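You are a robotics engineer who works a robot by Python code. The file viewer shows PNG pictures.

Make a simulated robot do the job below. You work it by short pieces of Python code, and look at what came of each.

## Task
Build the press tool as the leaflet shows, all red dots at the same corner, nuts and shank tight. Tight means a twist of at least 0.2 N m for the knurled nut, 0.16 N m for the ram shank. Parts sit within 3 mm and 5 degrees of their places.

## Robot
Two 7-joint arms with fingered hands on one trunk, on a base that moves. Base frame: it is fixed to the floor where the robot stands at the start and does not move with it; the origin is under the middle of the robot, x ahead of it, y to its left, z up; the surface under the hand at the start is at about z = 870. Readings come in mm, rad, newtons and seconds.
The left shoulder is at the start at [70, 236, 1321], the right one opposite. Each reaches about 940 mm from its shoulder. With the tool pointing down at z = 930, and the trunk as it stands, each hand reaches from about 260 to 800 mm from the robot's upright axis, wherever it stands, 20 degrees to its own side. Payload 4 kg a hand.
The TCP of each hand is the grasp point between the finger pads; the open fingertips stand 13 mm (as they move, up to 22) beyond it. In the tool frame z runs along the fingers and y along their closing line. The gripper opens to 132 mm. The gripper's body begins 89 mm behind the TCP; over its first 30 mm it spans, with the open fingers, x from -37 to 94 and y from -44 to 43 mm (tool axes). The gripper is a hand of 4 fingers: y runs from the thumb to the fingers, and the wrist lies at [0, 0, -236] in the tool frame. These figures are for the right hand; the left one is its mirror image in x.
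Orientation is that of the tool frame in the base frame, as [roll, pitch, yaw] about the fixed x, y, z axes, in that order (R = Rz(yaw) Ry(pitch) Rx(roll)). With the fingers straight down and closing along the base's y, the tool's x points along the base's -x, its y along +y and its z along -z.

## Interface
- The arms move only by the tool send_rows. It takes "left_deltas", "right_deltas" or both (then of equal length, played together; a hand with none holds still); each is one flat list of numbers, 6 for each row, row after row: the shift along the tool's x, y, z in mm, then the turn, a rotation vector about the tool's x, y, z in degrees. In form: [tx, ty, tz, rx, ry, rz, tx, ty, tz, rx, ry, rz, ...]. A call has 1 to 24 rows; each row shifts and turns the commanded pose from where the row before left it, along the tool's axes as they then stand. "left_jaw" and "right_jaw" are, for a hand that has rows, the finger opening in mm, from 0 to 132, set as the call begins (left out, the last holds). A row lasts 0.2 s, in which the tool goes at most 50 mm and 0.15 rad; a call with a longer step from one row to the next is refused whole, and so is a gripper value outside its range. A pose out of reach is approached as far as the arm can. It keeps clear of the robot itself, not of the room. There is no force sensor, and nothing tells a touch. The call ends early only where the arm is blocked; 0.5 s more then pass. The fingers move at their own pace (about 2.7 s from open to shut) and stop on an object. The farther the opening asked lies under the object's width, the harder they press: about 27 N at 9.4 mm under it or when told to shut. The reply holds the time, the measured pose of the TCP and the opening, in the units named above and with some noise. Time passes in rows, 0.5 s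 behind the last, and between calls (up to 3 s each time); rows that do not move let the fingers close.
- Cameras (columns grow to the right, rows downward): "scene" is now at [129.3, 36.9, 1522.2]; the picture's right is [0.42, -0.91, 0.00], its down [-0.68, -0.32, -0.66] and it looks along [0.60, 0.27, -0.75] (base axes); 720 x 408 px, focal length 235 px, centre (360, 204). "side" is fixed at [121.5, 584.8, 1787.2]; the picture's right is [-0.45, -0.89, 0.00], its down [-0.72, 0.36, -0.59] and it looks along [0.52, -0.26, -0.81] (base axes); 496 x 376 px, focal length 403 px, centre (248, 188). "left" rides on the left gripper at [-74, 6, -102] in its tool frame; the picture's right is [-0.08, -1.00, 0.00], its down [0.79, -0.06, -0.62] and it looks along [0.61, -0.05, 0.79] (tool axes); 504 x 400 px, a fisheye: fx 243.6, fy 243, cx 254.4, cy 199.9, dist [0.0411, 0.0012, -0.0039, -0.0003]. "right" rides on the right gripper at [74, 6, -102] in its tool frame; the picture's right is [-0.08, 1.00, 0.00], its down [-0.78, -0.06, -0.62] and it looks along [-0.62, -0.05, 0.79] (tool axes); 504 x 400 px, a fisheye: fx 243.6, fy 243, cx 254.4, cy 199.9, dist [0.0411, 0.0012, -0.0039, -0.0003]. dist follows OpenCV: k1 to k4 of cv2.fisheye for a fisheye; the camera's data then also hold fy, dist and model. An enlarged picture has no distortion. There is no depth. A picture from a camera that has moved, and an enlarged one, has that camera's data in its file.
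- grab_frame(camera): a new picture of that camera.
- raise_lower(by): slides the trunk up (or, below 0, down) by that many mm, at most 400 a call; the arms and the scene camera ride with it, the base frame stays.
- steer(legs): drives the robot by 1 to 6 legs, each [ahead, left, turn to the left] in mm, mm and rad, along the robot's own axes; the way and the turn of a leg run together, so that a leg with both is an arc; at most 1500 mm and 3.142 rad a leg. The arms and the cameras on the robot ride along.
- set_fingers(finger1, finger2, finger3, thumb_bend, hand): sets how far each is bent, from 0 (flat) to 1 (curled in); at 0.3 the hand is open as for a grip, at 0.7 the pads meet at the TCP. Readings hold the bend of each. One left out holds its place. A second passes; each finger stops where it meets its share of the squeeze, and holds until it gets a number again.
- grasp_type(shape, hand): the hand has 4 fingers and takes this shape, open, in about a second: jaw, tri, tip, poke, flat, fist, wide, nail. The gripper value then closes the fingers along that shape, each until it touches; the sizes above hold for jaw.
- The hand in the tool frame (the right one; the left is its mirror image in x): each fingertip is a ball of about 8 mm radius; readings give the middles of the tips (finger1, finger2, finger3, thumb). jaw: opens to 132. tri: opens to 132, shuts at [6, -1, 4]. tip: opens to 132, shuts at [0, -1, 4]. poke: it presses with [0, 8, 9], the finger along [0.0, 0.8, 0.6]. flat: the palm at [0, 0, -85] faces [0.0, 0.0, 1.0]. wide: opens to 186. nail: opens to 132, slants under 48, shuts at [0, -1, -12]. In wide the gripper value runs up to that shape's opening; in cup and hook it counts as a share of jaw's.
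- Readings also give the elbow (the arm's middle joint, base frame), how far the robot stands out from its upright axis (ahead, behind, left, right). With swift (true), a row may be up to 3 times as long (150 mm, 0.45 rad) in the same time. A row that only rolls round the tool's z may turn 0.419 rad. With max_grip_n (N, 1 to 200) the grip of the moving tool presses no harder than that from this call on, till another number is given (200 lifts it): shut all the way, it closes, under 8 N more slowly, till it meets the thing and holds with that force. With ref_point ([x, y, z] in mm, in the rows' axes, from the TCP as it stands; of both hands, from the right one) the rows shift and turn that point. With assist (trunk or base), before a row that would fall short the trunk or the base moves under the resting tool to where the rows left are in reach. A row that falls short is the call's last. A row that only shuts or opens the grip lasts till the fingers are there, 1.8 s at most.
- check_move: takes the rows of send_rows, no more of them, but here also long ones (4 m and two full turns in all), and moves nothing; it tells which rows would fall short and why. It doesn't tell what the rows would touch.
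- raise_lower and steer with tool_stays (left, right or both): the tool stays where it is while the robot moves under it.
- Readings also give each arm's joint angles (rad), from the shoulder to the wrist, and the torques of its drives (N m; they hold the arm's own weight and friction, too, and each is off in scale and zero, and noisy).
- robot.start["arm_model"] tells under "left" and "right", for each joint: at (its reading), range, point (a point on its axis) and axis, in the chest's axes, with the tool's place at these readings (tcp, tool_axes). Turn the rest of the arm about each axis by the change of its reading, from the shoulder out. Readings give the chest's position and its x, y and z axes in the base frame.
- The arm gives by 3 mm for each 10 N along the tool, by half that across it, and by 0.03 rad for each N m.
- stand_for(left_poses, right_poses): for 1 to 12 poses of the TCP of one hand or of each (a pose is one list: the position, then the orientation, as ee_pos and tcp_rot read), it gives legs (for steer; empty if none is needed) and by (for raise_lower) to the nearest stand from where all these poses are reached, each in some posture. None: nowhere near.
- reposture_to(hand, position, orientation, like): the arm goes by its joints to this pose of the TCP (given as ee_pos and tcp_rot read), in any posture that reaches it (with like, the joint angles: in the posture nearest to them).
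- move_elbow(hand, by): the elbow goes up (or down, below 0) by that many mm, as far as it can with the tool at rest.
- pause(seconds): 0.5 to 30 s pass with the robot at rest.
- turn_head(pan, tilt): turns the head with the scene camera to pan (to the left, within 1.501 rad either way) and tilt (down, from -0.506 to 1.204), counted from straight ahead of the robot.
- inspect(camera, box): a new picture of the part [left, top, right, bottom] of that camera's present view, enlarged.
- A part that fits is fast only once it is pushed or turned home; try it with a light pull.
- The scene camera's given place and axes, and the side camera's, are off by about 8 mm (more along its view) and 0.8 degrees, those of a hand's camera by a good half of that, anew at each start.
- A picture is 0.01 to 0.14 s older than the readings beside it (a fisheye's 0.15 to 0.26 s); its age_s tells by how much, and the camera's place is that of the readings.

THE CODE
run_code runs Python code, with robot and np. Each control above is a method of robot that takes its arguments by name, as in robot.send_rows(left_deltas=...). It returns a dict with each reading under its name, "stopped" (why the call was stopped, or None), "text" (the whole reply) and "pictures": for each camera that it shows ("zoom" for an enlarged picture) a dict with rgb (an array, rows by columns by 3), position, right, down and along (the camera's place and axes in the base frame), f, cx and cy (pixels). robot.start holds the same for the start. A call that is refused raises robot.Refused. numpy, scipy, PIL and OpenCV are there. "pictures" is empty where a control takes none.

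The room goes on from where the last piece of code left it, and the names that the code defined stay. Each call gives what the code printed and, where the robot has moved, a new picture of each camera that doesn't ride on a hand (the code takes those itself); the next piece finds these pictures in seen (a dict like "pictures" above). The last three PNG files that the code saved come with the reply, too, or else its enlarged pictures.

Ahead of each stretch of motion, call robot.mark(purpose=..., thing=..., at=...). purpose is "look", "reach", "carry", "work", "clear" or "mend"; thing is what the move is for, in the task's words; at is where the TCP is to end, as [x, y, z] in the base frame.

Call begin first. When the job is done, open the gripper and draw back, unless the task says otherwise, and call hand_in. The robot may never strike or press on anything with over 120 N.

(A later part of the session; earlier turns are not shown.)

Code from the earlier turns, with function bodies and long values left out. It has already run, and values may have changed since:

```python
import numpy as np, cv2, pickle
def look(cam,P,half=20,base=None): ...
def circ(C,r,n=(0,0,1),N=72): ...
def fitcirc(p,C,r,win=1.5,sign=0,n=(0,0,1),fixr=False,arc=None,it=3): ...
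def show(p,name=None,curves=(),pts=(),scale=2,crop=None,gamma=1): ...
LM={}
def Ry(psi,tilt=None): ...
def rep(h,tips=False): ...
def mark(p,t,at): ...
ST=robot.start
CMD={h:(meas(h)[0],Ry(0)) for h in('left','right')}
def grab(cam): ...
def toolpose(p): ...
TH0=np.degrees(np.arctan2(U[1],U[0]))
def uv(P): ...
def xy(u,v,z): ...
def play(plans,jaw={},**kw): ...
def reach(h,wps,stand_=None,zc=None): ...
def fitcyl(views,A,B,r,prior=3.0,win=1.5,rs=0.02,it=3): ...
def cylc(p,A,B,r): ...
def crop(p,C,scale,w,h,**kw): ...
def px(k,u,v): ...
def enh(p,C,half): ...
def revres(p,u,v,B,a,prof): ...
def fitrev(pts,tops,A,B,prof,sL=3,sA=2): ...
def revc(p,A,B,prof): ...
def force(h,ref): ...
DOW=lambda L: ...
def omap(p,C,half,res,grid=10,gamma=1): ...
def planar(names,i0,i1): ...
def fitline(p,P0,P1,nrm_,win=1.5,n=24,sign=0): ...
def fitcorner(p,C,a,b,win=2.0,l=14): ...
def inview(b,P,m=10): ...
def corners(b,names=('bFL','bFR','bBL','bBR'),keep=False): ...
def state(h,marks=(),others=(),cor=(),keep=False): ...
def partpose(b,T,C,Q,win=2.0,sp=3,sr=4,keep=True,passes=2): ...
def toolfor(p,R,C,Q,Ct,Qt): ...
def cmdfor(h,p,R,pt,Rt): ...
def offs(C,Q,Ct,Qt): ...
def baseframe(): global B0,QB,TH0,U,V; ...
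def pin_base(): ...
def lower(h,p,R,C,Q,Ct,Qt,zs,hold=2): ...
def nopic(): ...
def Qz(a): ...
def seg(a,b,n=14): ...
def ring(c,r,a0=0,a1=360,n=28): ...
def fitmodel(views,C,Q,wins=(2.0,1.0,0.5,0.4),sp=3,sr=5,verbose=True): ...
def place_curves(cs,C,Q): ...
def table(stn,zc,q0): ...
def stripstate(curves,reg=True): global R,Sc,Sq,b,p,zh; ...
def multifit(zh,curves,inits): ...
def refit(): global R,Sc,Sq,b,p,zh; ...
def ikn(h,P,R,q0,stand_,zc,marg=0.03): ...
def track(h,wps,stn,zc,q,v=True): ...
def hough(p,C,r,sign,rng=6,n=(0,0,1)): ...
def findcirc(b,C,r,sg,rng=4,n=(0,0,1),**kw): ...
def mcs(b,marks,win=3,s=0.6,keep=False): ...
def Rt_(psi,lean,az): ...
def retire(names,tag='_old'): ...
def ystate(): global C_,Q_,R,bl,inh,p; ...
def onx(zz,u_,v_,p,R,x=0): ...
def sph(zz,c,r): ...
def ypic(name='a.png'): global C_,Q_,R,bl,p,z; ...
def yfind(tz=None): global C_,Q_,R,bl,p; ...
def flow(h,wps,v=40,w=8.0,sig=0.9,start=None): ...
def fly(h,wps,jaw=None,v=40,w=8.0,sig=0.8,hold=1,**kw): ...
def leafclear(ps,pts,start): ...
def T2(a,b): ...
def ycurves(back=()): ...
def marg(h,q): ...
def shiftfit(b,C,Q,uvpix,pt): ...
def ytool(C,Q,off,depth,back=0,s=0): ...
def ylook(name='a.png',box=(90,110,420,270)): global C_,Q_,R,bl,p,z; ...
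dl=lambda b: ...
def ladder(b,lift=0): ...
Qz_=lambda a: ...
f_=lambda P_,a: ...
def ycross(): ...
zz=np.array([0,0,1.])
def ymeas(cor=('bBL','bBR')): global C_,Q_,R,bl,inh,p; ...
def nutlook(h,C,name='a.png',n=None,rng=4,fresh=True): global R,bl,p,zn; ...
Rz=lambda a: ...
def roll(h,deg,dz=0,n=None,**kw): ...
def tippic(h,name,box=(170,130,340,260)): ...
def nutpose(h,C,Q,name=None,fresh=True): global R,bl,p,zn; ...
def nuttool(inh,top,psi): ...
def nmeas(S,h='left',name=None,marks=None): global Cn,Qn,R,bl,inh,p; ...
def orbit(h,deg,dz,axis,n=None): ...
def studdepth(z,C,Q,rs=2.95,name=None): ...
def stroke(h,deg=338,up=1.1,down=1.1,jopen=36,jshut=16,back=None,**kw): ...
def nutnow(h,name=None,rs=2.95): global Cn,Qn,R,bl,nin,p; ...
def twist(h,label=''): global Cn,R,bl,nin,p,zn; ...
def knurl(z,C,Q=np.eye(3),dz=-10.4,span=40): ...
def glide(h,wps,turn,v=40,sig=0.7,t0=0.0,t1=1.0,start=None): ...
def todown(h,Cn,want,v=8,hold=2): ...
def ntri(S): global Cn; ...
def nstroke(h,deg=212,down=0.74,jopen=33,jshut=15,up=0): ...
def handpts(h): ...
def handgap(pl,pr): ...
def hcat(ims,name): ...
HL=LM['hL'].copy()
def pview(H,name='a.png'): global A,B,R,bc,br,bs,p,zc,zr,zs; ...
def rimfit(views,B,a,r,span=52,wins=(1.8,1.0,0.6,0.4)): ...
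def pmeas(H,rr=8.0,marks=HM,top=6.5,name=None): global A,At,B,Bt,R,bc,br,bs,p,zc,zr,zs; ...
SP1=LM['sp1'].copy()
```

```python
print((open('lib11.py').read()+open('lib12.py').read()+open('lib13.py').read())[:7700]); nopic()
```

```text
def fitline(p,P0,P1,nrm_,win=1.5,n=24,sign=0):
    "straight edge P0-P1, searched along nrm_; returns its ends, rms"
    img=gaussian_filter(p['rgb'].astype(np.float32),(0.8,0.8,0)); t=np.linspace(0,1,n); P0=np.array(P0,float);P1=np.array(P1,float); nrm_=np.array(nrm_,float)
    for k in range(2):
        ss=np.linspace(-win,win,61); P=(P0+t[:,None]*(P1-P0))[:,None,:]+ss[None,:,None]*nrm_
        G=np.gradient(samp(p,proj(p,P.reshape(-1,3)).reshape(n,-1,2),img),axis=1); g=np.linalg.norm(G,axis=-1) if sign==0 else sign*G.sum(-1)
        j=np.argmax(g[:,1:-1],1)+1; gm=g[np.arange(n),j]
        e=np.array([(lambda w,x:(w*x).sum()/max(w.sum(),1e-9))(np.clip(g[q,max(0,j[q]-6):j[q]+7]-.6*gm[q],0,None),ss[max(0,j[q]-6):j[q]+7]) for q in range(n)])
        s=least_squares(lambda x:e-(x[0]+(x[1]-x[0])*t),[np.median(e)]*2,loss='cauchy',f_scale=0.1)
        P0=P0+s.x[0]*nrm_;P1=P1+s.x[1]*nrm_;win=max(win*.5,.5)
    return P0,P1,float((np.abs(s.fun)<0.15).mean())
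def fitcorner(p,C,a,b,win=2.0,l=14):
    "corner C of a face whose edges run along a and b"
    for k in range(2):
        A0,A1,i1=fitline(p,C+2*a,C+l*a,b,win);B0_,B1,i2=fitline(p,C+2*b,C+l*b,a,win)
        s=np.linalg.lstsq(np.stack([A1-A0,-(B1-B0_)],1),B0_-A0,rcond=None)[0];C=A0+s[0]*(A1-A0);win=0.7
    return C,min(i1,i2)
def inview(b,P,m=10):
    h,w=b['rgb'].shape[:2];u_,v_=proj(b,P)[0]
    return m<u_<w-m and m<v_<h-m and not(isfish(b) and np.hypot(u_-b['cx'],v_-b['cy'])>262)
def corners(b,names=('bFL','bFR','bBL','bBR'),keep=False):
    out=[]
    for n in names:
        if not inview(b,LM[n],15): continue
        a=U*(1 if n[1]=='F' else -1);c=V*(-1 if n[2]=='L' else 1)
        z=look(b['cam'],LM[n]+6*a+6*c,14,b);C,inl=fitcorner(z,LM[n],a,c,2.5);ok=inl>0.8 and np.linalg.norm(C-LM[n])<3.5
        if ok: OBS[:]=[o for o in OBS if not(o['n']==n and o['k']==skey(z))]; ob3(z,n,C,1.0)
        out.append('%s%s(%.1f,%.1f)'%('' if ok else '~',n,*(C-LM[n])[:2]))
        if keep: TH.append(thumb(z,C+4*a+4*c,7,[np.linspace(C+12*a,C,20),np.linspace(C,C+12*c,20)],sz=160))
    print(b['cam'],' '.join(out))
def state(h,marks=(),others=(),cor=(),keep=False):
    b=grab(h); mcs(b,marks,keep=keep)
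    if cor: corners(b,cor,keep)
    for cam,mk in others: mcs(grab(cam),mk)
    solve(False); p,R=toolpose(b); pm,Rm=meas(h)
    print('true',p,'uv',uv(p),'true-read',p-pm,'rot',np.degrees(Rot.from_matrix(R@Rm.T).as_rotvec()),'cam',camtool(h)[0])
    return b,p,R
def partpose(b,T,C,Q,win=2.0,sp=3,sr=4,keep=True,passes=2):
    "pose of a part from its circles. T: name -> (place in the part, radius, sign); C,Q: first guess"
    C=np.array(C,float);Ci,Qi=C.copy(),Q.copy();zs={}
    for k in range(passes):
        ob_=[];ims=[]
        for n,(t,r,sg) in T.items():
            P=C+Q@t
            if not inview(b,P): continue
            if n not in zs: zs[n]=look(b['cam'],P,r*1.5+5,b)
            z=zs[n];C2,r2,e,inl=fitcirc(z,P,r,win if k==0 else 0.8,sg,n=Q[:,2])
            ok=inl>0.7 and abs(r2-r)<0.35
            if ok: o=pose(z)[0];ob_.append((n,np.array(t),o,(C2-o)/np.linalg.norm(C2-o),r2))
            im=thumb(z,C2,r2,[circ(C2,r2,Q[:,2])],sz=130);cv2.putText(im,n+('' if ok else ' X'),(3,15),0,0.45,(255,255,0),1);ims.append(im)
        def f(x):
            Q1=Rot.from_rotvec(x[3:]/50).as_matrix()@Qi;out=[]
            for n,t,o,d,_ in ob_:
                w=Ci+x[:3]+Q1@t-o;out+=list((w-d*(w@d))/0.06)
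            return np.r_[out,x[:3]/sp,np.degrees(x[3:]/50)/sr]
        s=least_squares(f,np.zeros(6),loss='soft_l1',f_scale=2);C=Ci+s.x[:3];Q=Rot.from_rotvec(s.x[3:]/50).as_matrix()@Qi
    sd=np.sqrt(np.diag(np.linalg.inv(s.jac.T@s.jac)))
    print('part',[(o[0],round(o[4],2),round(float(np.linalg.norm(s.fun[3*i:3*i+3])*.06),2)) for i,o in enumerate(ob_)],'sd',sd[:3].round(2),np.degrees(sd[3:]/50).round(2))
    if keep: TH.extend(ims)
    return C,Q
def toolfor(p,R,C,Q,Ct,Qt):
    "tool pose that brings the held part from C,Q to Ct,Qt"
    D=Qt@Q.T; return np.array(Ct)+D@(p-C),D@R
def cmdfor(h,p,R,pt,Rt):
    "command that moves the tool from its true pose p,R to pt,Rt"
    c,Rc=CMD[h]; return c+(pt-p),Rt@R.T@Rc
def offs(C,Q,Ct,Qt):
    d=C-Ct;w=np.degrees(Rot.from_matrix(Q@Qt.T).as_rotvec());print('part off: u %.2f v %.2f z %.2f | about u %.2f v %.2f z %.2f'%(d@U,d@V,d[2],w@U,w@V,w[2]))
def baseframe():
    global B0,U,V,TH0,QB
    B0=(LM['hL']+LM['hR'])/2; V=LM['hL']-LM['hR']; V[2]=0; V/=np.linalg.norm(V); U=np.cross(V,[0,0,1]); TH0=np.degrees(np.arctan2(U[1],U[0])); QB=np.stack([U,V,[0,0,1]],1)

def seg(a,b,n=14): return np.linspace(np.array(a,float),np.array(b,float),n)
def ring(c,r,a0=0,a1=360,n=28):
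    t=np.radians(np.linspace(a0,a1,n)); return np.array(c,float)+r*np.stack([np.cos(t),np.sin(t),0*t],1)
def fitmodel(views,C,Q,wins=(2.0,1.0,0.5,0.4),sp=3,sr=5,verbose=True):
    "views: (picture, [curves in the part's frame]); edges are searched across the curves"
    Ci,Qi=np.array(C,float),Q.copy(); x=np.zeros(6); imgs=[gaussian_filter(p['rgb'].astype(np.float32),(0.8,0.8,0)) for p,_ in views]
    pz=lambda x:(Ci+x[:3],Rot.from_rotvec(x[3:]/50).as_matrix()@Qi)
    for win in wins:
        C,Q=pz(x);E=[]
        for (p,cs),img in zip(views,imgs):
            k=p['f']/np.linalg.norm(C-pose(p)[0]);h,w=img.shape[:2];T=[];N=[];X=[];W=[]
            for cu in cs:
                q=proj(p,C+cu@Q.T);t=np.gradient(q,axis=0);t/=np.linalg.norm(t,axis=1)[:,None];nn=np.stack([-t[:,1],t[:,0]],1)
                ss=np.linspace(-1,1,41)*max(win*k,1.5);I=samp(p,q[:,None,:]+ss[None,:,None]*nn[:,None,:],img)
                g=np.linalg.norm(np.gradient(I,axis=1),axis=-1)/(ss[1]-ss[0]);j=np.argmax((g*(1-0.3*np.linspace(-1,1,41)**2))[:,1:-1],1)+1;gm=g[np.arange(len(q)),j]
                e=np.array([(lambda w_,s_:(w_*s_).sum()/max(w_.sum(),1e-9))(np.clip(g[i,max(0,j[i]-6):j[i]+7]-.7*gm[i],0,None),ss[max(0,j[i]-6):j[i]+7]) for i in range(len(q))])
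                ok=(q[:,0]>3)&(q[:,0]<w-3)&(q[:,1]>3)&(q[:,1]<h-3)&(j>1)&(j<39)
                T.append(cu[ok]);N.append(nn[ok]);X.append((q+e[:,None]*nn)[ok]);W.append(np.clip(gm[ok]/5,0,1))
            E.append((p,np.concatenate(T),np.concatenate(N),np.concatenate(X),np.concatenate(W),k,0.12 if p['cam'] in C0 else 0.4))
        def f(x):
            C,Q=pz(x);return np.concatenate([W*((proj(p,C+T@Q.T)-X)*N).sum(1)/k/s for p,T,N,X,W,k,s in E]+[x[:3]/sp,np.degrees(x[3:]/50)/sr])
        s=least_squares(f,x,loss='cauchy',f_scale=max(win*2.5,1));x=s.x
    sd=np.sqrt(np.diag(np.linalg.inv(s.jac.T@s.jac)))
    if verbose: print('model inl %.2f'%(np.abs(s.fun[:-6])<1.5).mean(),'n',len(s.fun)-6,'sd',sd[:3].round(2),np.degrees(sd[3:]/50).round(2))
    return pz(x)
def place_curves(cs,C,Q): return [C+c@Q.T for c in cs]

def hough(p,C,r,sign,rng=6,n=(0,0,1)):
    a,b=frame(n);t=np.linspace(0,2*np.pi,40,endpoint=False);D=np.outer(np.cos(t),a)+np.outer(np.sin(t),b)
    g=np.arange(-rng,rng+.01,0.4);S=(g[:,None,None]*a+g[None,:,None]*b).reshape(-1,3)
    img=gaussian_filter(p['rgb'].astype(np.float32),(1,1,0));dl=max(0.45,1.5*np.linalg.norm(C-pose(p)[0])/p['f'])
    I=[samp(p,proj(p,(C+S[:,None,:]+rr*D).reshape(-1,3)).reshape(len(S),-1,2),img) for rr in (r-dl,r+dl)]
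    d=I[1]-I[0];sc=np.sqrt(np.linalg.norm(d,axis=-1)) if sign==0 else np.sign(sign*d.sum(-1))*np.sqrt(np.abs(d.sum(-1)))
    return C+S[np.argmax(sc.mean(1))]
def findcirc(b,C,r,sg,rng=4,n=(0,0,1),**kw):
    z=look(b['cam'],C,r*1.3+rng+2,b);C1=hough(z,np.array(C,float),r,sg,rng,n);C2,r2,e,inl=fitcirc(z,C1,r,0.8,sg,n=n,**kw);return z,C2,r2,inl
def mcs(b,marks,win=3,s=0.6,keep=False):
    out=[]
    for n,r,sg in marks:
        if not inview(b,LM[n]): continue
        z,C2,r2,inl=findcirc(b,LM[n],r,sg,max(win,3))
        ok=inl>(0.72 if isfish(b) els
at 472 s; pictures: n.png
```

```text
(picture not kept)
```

```python
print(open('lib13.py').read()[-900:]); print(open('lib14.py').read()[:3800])
sc=grab('scene'); sd=grab('side'); bl=grab('left')
show(sc,'a.png',scale=2); show(sd,'b.png',scale=2); show(bl,'c.png',scale=2)
rep('left',True); rep('right',True)
```

```text
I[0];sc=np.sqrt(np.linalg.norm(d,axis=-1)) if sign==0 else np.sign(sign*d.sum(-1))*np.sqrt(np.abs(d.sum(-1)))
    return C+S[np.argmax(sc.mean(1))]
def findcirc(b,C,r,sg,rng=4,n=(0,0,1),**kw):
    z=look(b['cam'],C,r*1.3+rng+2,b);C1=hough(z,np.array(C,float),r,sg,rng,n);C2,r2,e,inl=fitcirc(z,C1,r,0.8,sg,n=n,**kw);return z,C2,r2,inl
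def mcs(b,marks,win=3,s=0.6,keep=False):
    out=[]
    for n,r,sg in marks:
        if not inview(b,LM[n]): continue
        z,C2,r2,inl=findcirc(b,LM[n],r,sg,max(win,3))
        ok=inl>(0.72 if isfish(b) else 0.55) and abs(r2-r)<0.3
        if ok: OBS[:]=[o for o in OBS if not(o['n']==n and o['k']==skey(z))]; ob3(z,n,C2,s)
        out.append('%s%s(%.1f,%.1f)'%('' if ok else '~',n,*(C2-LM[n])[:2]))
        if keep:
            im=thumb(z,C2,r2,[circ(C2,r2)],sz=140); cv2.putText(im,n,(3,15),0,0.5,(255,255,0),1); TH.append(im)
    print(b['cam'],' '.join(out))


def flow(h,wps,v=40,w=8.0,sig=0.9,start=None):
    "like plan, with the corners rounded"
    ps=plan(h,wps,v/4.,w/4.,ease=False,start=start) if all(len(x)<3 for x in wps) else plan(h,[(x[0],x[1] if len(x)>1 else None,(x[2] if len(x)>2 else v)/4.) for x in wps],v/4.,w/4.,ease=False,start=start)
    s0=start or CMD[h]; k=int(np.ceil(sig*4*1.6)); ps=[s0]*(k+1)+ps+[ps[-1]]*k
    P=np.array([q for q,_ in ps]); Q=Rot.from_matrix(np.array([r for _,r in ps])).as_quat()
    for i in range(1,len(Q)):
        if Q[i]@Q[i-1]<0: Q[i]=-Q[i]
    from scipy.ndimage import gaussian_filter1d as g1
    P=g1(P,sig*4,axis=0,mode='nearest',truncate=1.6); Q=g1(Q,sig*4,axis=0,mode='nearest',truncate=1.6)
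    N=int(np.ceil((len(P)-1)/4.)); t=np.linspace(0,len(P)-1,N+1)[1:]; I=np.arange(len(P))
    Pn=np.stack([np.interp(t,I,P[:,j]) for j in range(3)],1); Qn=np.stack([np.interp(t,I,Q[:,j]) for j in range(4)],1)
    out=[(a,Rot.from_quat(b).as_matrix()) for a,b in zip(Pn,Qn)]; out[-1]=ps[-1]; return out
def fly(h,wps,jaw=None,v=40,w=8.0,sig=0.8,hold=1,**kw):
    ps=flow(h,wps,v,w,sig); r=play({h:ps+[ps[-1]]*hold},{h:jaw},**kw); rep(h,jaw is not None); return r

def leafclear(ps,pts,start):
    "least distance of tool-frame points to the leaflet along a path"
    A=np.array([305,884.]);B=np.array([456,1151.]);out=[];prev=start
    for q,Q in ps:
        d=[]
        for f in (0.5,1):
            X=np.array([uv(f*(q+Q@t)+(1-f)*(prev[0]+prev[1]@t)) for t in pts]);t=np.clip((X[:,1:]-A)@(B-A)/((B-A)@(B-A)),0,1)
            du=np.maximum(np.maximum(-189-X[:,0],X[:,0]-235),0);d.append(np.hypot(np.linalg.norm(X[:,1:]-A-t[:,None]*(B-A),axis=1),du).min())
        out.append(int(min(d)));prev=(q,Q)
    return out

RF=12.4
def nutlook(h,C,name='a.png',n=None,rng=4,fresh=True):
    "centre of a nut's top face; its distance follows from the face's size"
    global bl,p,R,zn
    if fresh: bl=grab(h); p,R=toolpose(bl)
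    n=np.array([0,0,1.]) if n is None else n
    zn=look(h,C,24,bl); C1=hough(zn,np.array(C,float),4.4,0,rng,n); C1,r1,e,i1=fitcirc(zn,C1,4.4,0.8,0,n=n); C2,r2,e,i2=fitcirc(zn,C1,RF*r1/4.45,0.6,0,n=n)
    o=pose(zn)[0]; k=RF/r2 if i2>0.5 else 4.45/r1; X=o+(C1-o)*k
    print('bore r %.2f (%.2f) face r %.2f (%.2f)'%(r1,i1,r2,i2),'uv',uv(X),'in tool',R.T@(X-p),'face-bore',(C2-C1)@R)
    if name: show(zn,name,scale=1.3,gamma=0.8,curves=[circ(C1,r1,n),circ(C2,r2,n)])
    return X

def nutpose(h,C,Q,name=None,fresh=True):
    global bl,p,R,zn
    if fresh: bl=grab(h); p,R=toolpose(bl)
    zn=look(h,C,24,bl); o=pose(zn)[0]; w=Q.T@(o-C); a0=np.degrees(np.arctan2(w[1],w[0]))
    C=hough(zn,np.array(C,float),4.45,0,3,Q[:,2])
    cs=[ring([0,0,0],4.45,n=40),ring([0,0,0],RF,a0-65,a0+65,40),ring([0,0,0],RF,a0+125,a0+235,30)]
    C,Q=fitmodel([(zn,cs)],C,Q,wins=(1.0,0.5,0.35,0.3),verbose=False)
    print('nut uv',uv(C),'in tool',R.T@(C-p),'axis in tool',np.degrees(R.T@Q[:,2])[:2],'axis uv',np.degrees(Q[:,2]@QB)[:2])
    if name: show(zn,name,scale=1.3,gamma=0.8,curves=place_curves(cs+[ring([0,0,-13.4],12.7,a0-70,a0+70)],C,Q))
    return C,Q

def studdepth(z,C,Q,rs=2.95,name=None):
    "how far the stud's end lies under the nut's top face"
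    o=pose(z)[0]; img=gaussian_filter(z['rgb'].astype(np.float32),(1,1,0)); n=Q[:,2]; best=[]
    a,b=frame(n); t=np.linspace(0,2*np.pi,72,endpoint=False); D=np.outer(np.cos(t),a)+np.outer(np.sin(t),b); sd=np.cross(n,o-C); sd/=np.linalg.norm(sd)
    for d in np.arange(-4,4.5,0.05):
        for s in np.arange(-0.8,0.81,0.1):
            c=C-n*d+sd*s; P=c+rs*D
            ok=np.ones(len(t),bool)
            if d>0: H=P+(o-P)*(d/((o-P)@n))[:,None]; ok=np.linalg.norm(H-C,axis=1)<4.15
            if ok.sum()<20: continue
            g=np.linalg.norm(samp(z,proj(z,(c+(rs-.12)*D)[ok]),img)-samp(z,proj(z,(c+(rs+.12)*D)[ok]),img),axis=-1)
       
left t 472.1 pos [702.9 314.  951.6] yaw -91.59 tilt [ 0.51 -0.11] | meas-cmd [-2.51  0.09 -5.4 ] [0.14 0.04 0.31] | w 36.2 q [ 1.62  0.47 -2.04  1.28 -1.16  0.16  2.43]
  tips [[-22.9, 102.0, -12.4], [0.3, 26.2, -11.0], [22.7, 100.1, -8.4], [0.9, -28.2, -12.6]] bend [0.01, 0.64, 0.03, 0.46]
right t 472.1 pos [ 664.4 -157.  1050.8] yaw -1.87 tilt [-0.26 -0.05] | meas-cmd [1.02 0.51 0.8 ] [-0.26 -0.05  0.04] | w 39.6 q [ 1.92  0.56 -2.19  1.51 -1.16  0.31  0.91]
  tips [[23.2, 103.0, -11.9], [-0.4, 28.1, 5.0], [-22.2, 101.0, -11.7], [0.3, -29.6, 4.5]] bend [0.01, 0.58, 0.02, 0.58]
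at 472 s; pictures: a.png, b.png, c.png
```

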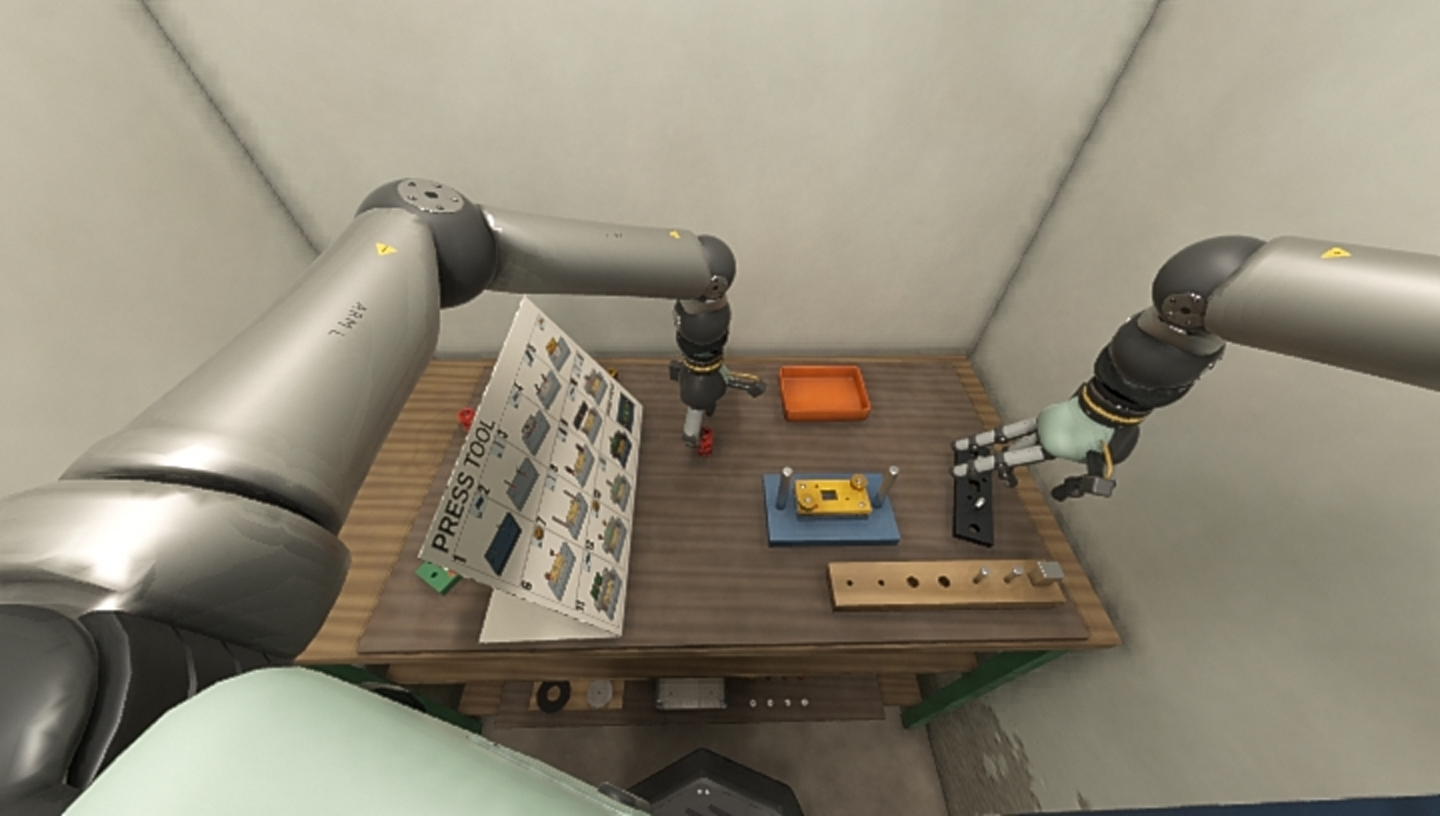

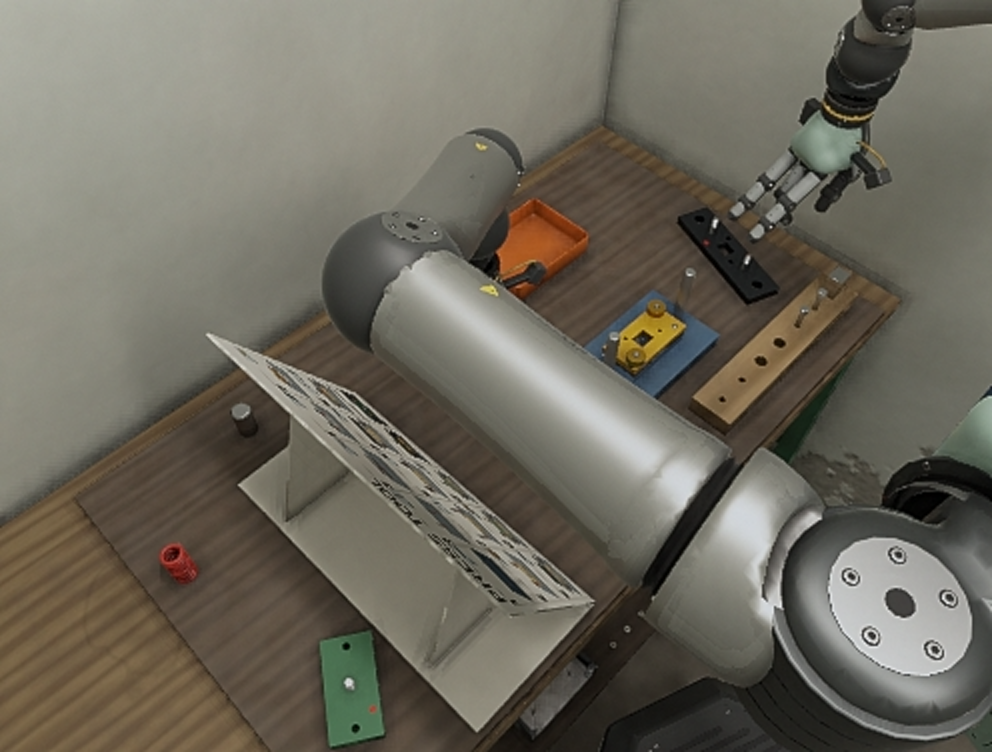

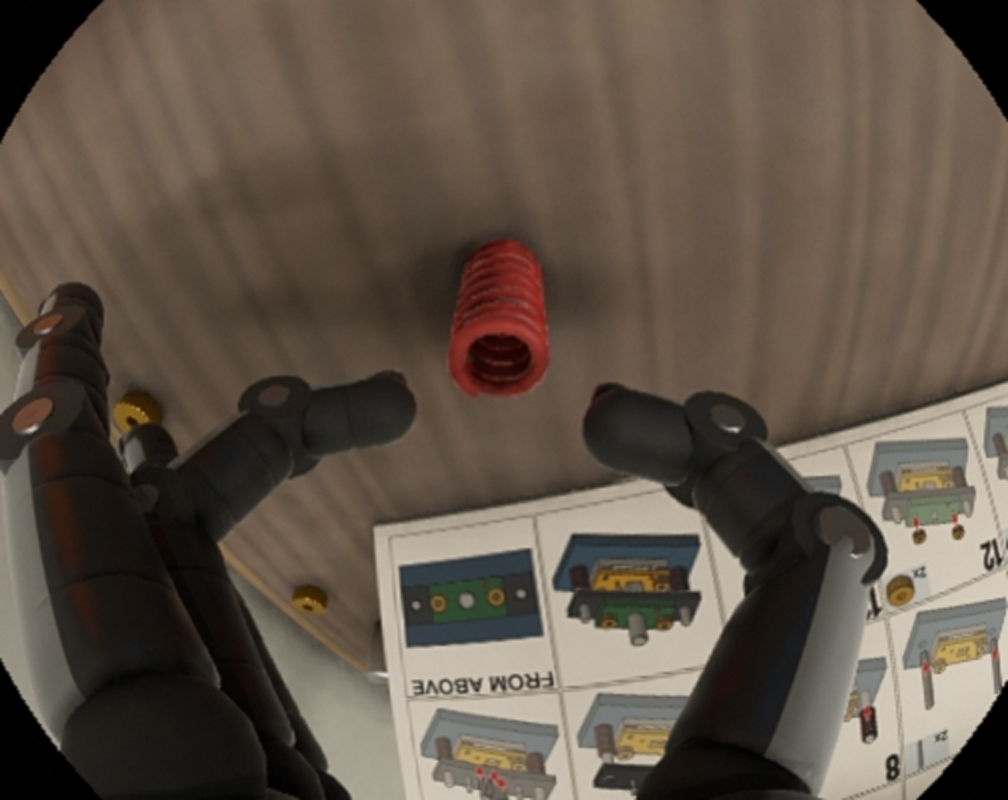

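```python
p,R=toolpose(bl); print('true',p,uv(p),'cmd',CMD['left'][0])
zs=look('left',[SP1,SP1-[0,0,60]],20,bl); zc=look('scene',[SP1,SP1-[0,0,60]],20,sc)
print(SP1,uv(SP1))
C1=hough(zs,SP1.copy(),8.5,0,4); C1,r1,e,i1=fitcirc(zs,C1,8.5,1.0,0); print(uv(C1),r1,e,i1)
C2,r2,e,i2=fitcirc(zs,C1,13,1.0,0); print(uv(C2),r2,e,i2)
show(zs,'a.png',scale=2,curves=[circ(C1,r1),circ(C2,r2),circ([C1[0],C1[1],884.6],13)]+cylc(zs,C1,np.r_[C1[:2],884.6],13))
show(zc,'b.png',scale=1.5,curves=[circ(C1,r1),circ(C2,r2),circ([C1[0],C1[1],884.6],13)])
```

```text
true [702.9 314.  951.6] [124.03 200.91 951.6 ] cmd [705.41 313.91 957.  ]
[704.41 313.91 944.08] [125.43 200.35 944.08]
[124.16 200.56 944.08] 8.423952258487162 0.0801111192186011 0.6444444444444445
[123.98 199.63 944.08] 12.8142758730993 0.09359742049184518 0.6777777777777778
at 472 s; pictures: a.png, b.png
```

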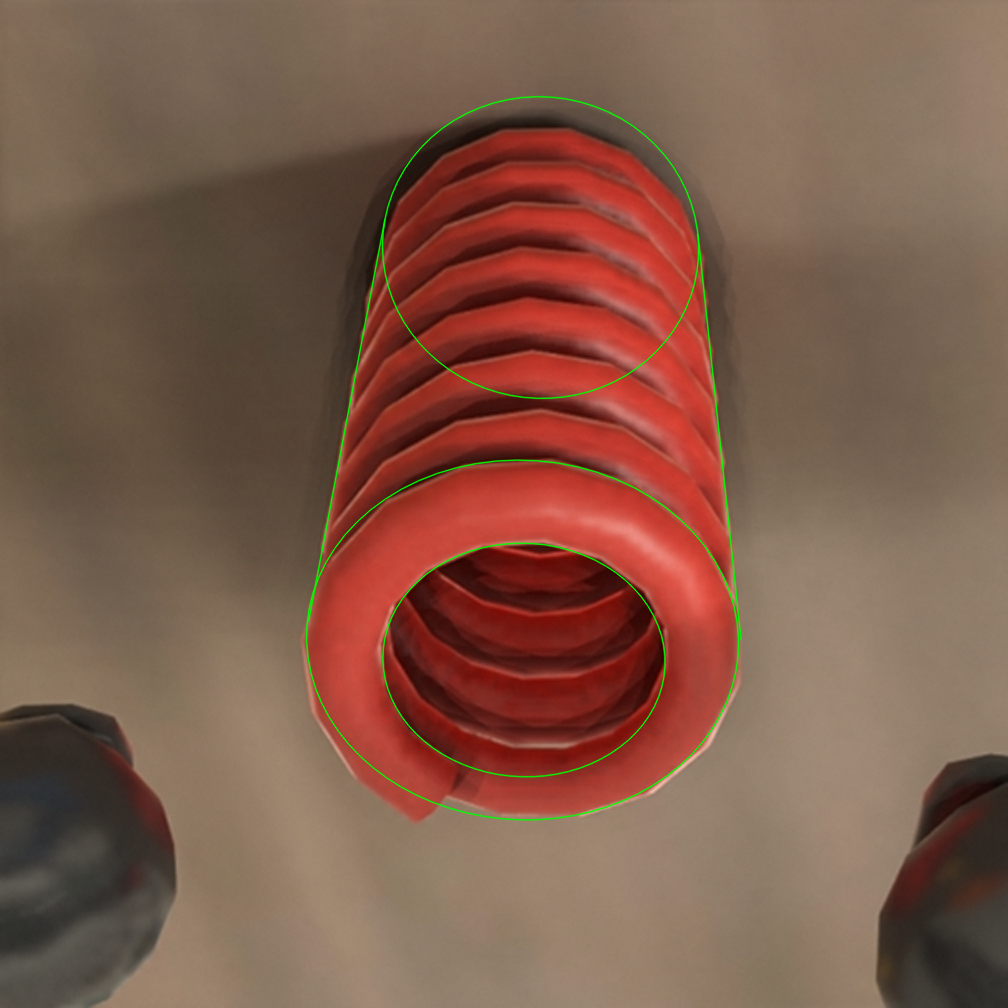

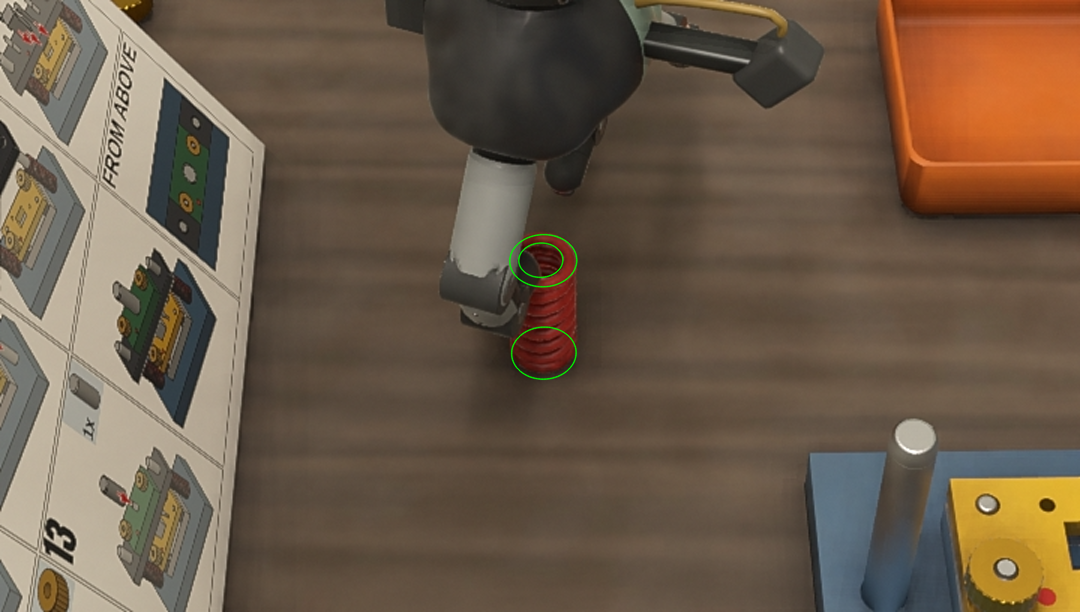

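```python
h='left'
SP1=xy(124.1,200.0,944.0)
mark('reach','spring',SP1-[0,0,23])
todown(h,SP1,[0.5,-1.0,-23],v=12,hold=2)
bl=grab(h); p,R=toolpose(bl); print('spring in tool',R.T@(SP1-p))
zs=look('left',[SP1,SP1-[0,0,60]],26,bl)
C1=hough(zs,SP1.copy(),8.5,0,3); C1,r1,e,i1=fitcirc(zs,C1,8.5,0.8,0); C2,r2,e,i2=fitcirc(zs,C1,12.9,1.2,0); print(uv(C1),r1,i1,uv(C2),r2,i2, R.T@(C2-p))
show(zs,'a.png',scale=1.6,curves=[circ(C1,r1),circ(C2,r2)]); rep(h,True)
```

```text
left t 473.5 pos [705.8 311.8 921.3] yaw -91.65 tilt [ 0.11 -0.21] | meas-cmd [-0.95 -0.74 -5.1 ] [ 0.19 -0.31  0.25] | w 36.2 q [ 1.56  0.45 -2.04  1.23 -1.11  0.14  2.4 ]
spring in tool [  1.3   -2.52 -22.71]
[124.68 198.71 944.  ] 8.469996955075084 0.5222222222222223 [124.54 197.02 944.  ] 12.743868026762733 0.6777777777777778 [ -1.37  -1.1  -22.7 ]
left t 473.5 pos [705.8 311.8 921.3] yaw -91.65 tilt [ 0.11 -0.21] | meas-cmd [-0.95 -0.74 -5.1 ] [ 0.19 -0.31  0.25] | w 36.2 q [ 1.56  0.45 -2.04  1.23 -1.11  0.14  2.4 ]
  tips [[-22.9, 102.0, -12.4], [0.3, 26.2, -11.0], [22.7, 100.1, -8.4], [0.9, -28.2, -12.6]] bend [0.01, 0.64, 0.03, 0.46]
at 474 s; pictures: scene, side, a.png
```

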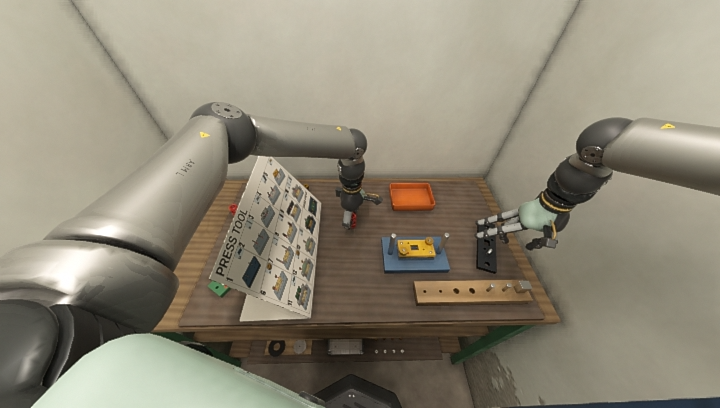

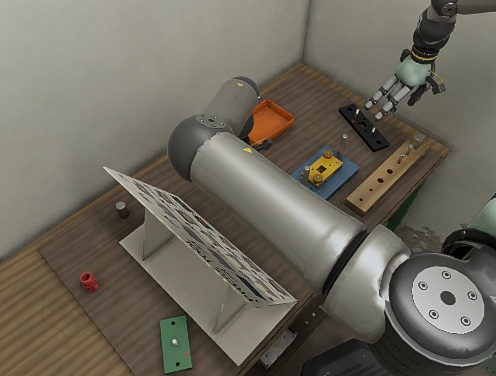

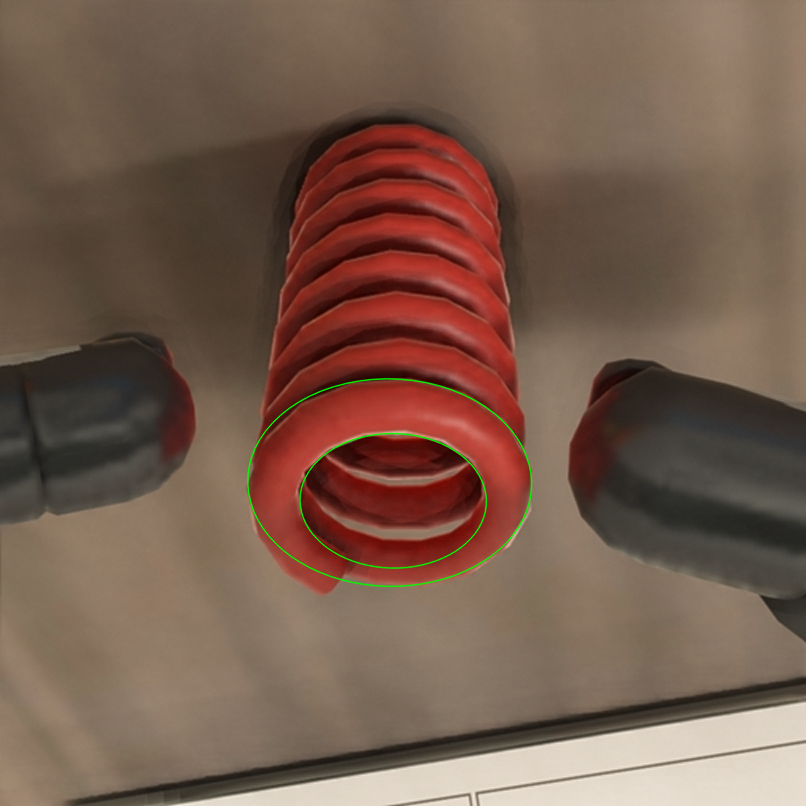

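```python
sc=grab('scene'); mcs(sc,[]) 
def helix(B,Q,Rc,z0,z1,N=8.5,ph=0,n=300):
    t=np.linspace(0,1,n); a=ph+2*np.pi*N*t
    return B+np.stack([Rc*np.cos(a),Rc*np.sin(a),z0+(z1-z0)*t],1)@Q.T
zc=look('scene',[SP1,SP1-[0,0,60]],20,sc)
A,B=fitcyl([(zs,0.25,0.9),(zc,0.5,0.9)],xy(124.3,200.5,943),xy(124.3,200.5,885),13.0,prior=2,rs=1.0)
print(uv(A),uv(B),R.T@(A-p),R.T@(B-p))
show(zs,'a.png',scale=1.6,curves=[circ(xy(124.4,200.5,941),13.1),circ(xy(124.4,200.5,941),8.6),circ(xy(124.4,200.5,887),13.1)])
show(zc,'b.png',scale=1.6,curves=[circ(xy(124.4,200.5,941),13.1),circ(xy(124.4,200.5,887),13.1),circ(xy(-0.1,77.9,1005.5),6.45),circ(HL,8)])
```

```text
scene 
cyl r 13.25 res [-0.3  0.6 -0.3  0.7 -0.7  0.2 -0.2 -0.6] score [0.83 0.87 0.62 0.96]
[125.87 201.26 943.  ] [125.23 200.07 885.  ] [  3.08  -1.27 -21.7 ] [ 1.74 -1.65 36.29]
at 474 s; pictures: a.png, b.png
```

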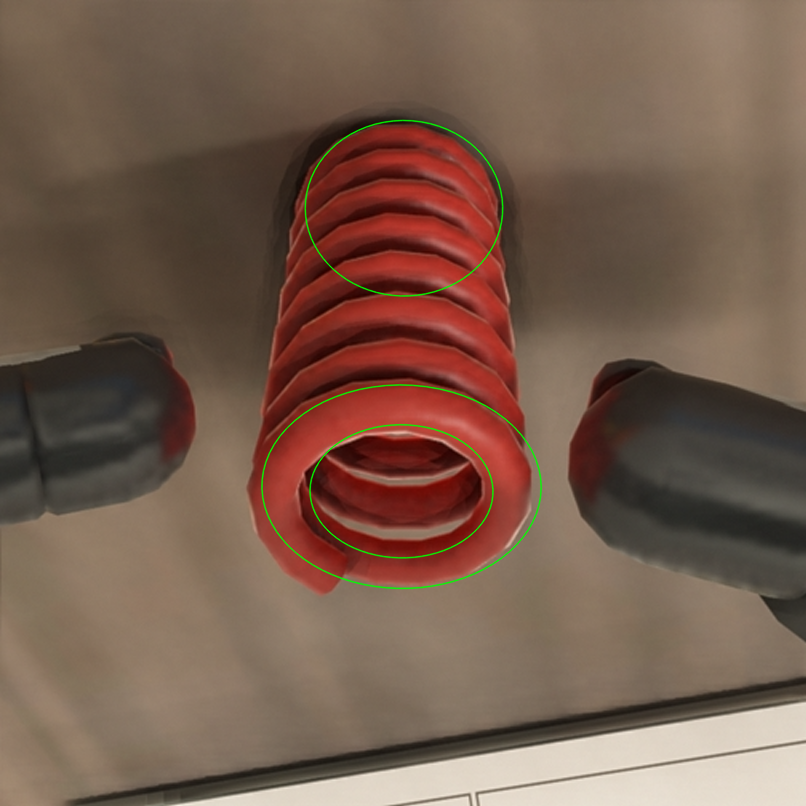

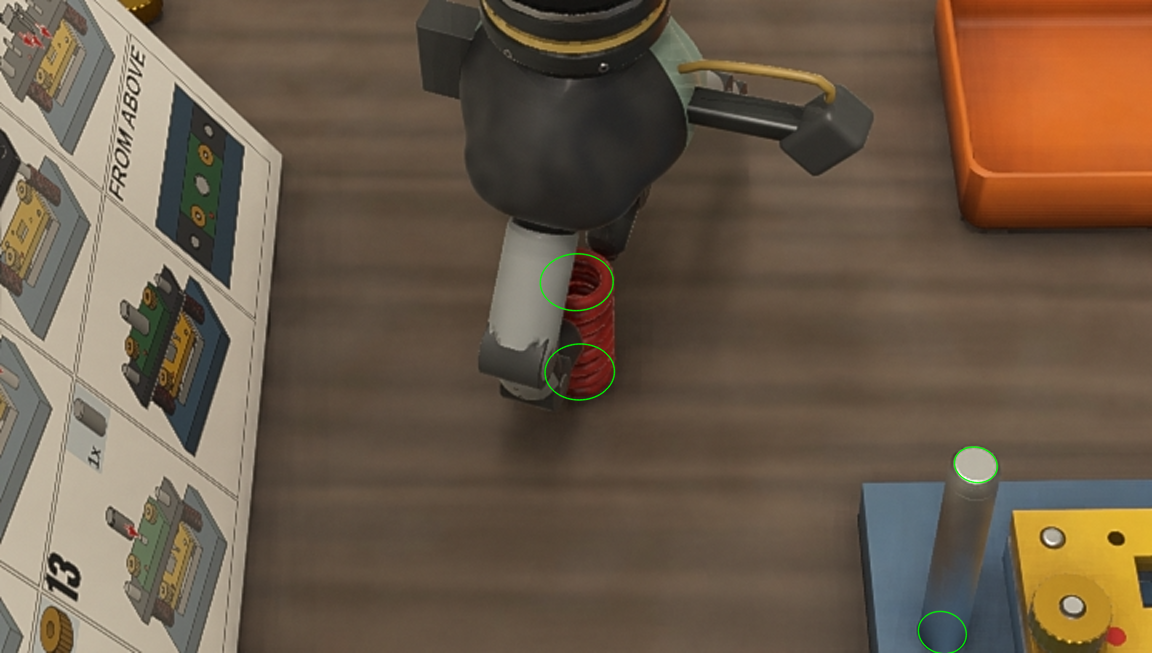

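```python
c,Rc=CMD[h]; c2=c+Rc[:,0]*1.0
play({h:[(c2,Rc)]*7},{h:0},max_grip_n=7); rep(h,True)
bl=grab(h); p,R=toolpose(bl); zs=look('left',[SP1,SP1-[0,0,60]],26,bl)
show(zs,'a.png',scale=1.4,curves=[circ(xy(124.4,200.5,941),13.1),circ(xy(124.4,200.5,887),13.1)])
```

```text
left t 475.4 pos [704.  312.5 920.8] yaw -91.65 tilt [ 0.17 -0.21] | meas-cmd [-2.78 -1.04 -5.6 ] [ 0.25 -0.32  0.25] | w 19.6 q [ 1.56  0.45 -2.04  1.23 -1.11  0.14  2.4 ]
  tips [[-23.1, 88.5, -0.3], [0.3, 17.8, -11.1], [23.3, 88.0, -1.4], [0.3, -21.5, -12.9]] bend [0.16, 0.71, 0.16, 0.51]
at 475 s; pictures: scene, side, a.png
```

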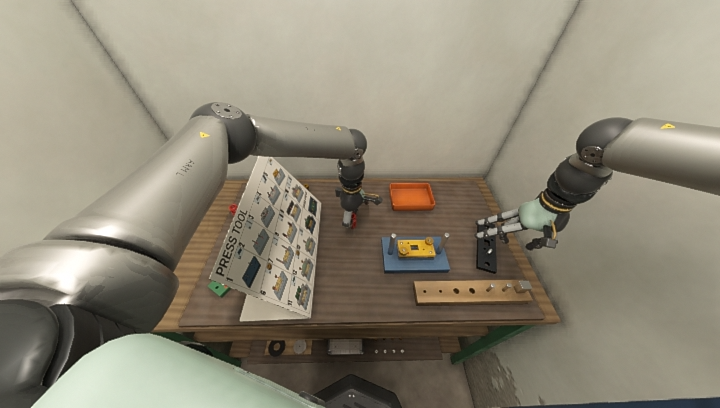

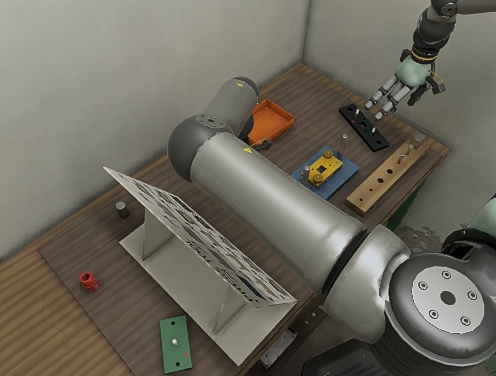

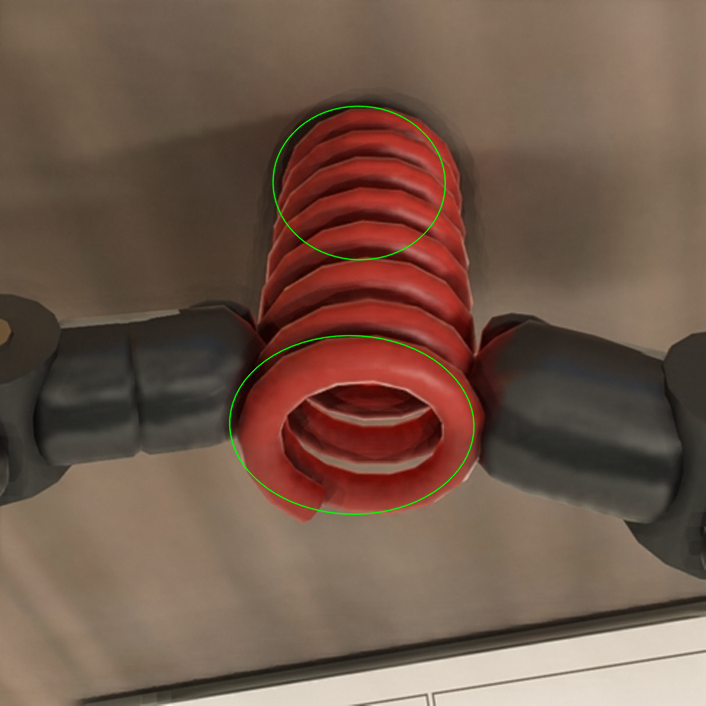

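```python
mark('carry','spring',xy(0,-78.05,1055))
c,Rc=CMD[h]; play({h:[(c+zz*d,Rc) for d in (4,12,22,32,36,36,36)]}); rep(h,True)
bl=grab(h); p,R=toolpose(bl)
sin_=np.array([0.7,-1.9,-20.0])
def spic(name='a.png',top=None,ax=None,sc_=True):
    global zs,zc
    T=p+R@sin_ if top is None else top; a=R[:,2] if ax is None else -ax; B=T+a*54
    zs=look(h,[T,B],26,bl); ims=[show(zs,None,scale=1.2,curves=[circ(T,13.1,a),circ(B,13.1,a)])]
    if sc_: zc=look('scene',[T,B],26); ims.append(crop(zc,(T+B)/2,1.5,420,600,curves=[circ(T,13.1,a),circ(B,13.1,a)]))
    hcat(ims,name)
spic()
```

```text
left t 477.0 pos [704.9 313.9 957.1] yaw -91.65 tilt [ 0.17 -0.1 ] | meas-cmd [-1.88  0.36 -5.3 ] [ 0.26 -0.2   0.25] | w 19.7 q [ 1.63  0.47 -2.04  1.28 -1.16  0.17  2.42]
  tips [[-23.8, 78.5, 2.7], [0.3, 17.8, -11.1], [22.7, 85.8, -0.4], [0.3, -21.5, -12.9]] bend [0.26, 0.71, 0.18, 0.51]
at 477 s; pictures: scene, side, a.png
```

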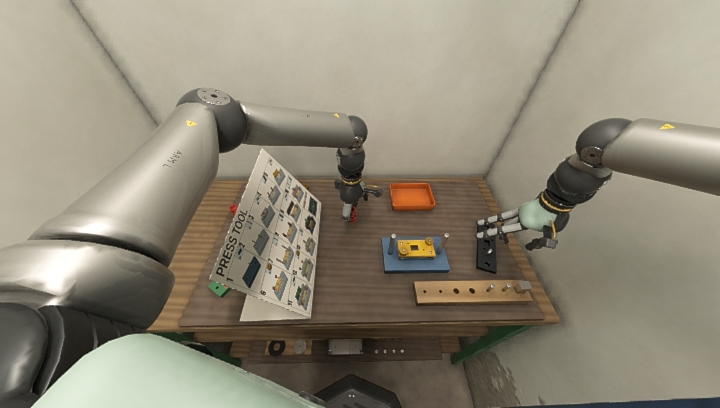

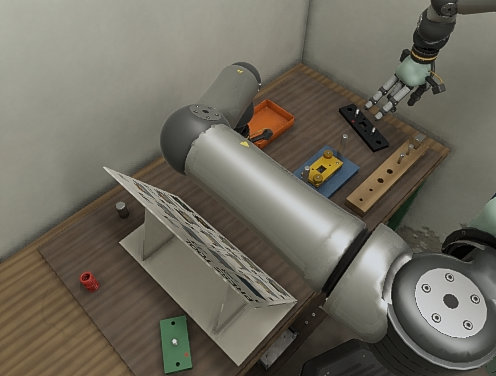

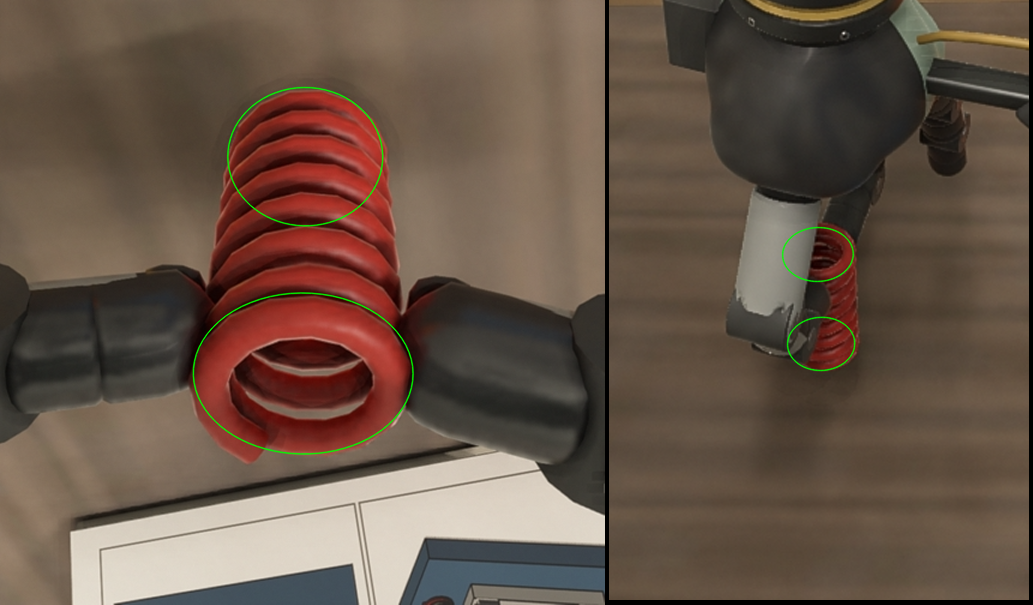

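```python
br=grab('right'); KC=(LM['khN']+LM['khF'])/2; print(uv(KC),{n:uv(LM[n]).round(1) for n in LM if n[0]=='k'})
zk=look('right',[LM['khN'],LM['khF']],35,br); show(zk,'a.png',scale=1.8,gamma=0.6,pts=[LM[n] for n in LM if n[0]=='k'])
sd=grab('side'); zd=look('side',[LM['khN'],LM['khF']],35,sd); show(zd,'b.png',scale=1.8,gamma=0.6,pts=[LM[n] for n in LM if n[0]=='k'])
old=ST['right_fingertips']; ST['right_fingertips']=[[23,50,5],[0,50,5],[-23,50,5],[0,-50,4]]
for zr in (960,990):
  for zl in (1058,1000,943):
    print(zr,zl,[handgap([(xy(0,-78,zl),Ry(TH0+ps))],[(xy(34,-253,zr),Ry(TH0-20))]) for ps in (250,200,160,130,90)])
ST['right_fingertips']=old
reach('right',[(xy(34,-253,970),TH0-20),(xy(34,-253,897),TH0-20),(xy(20,-200,1040),TH0+20),(xy(0,0,1040),TH0+90),(xy(0,0,975),TH0+90)])
reach('left',[(xy(0,-78,1058),TH0+250),(xy(0,-78,943),TH0+250)])
```

```text
[  33.69 -252.69  898.41] {'kFL': array([ 133.8, -259.7,  898.4]), 'kFR': array([ 114.8, -312.6,  898.4]), 'kNL': array([ -47.3, -192.6,  898.4]), 'kNR': array([ -66.9, -244.7,  898.4]), 'kdot': array([  67.1, -243.9,  898.4]), 'khF': array([ 107. , -279.9,  898.4]), 'khN': array([ -39.6, -225.5,  898.4]), 'kpF': array([  48.5, -276.1,  898.4]), 'kpN': array([  15.8, -238. ,  898.4]), 'ksF': array([  74.2, -267.2,  929.1]), 'ksN': array([  -6.4, -237.7,  929.1])}
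960 1058 [[42], [30], [25], [36], [66]]
960 1000 [[34], [14], [21], [38], [64]]
960 943 [[26], [14], [21], [58], [54]]
990 1058 [[43], [22], [25], [36], [64]]
990 1000 [[25], [13], [20], [51], [63]]
990 943 [[30], [17], [23], [47], [44]]
   [  34. -253.  970.] [ 1.67  0.21 -2.39  0.84 -0.99  0.58  0.76] miss 0.0 elbow [-242. -205. 1383.]
   [  34. -253.  897.] [ 1.51  0.14 -2.44  0.66 -0.89  0.61  0.76] miss 0.0 elbow [-234. -183. 1324.]
   [  20. -200. 1040.] [ 1.92  0.22 -2.45  1.19 -0.92  0.6   0.31] miss 0.0 elbow [-258. -205. 1464.]
   [   0.    0. 1040.] [ 1.99 -0.02 -2.34  1.43 -0.85  0.51 -0.45] miss 0.0 elbow [-232. -122. 1490.]
   [  0.   0. 975.] [ 1.86 -0.05 -2.38  1.37 -0.8   0.44 -0.45] miss 0.0 elbow [-218. -117. 1446.]
   [   0.  -78. 1058.] [ 1.73 -0.26 -1.98  0.81 -1.35  0.42  2.67] miss 0.0 elbow [-120.  182. 1410.]
   [  0. -78. 943.] [ 1.52 -0.33 -2.11  0.65 -1.19  0.38  2.64] miss 0.0 elbow [-134.  165. 1337.]
at 477 s; pictures: a.png, b.png
```

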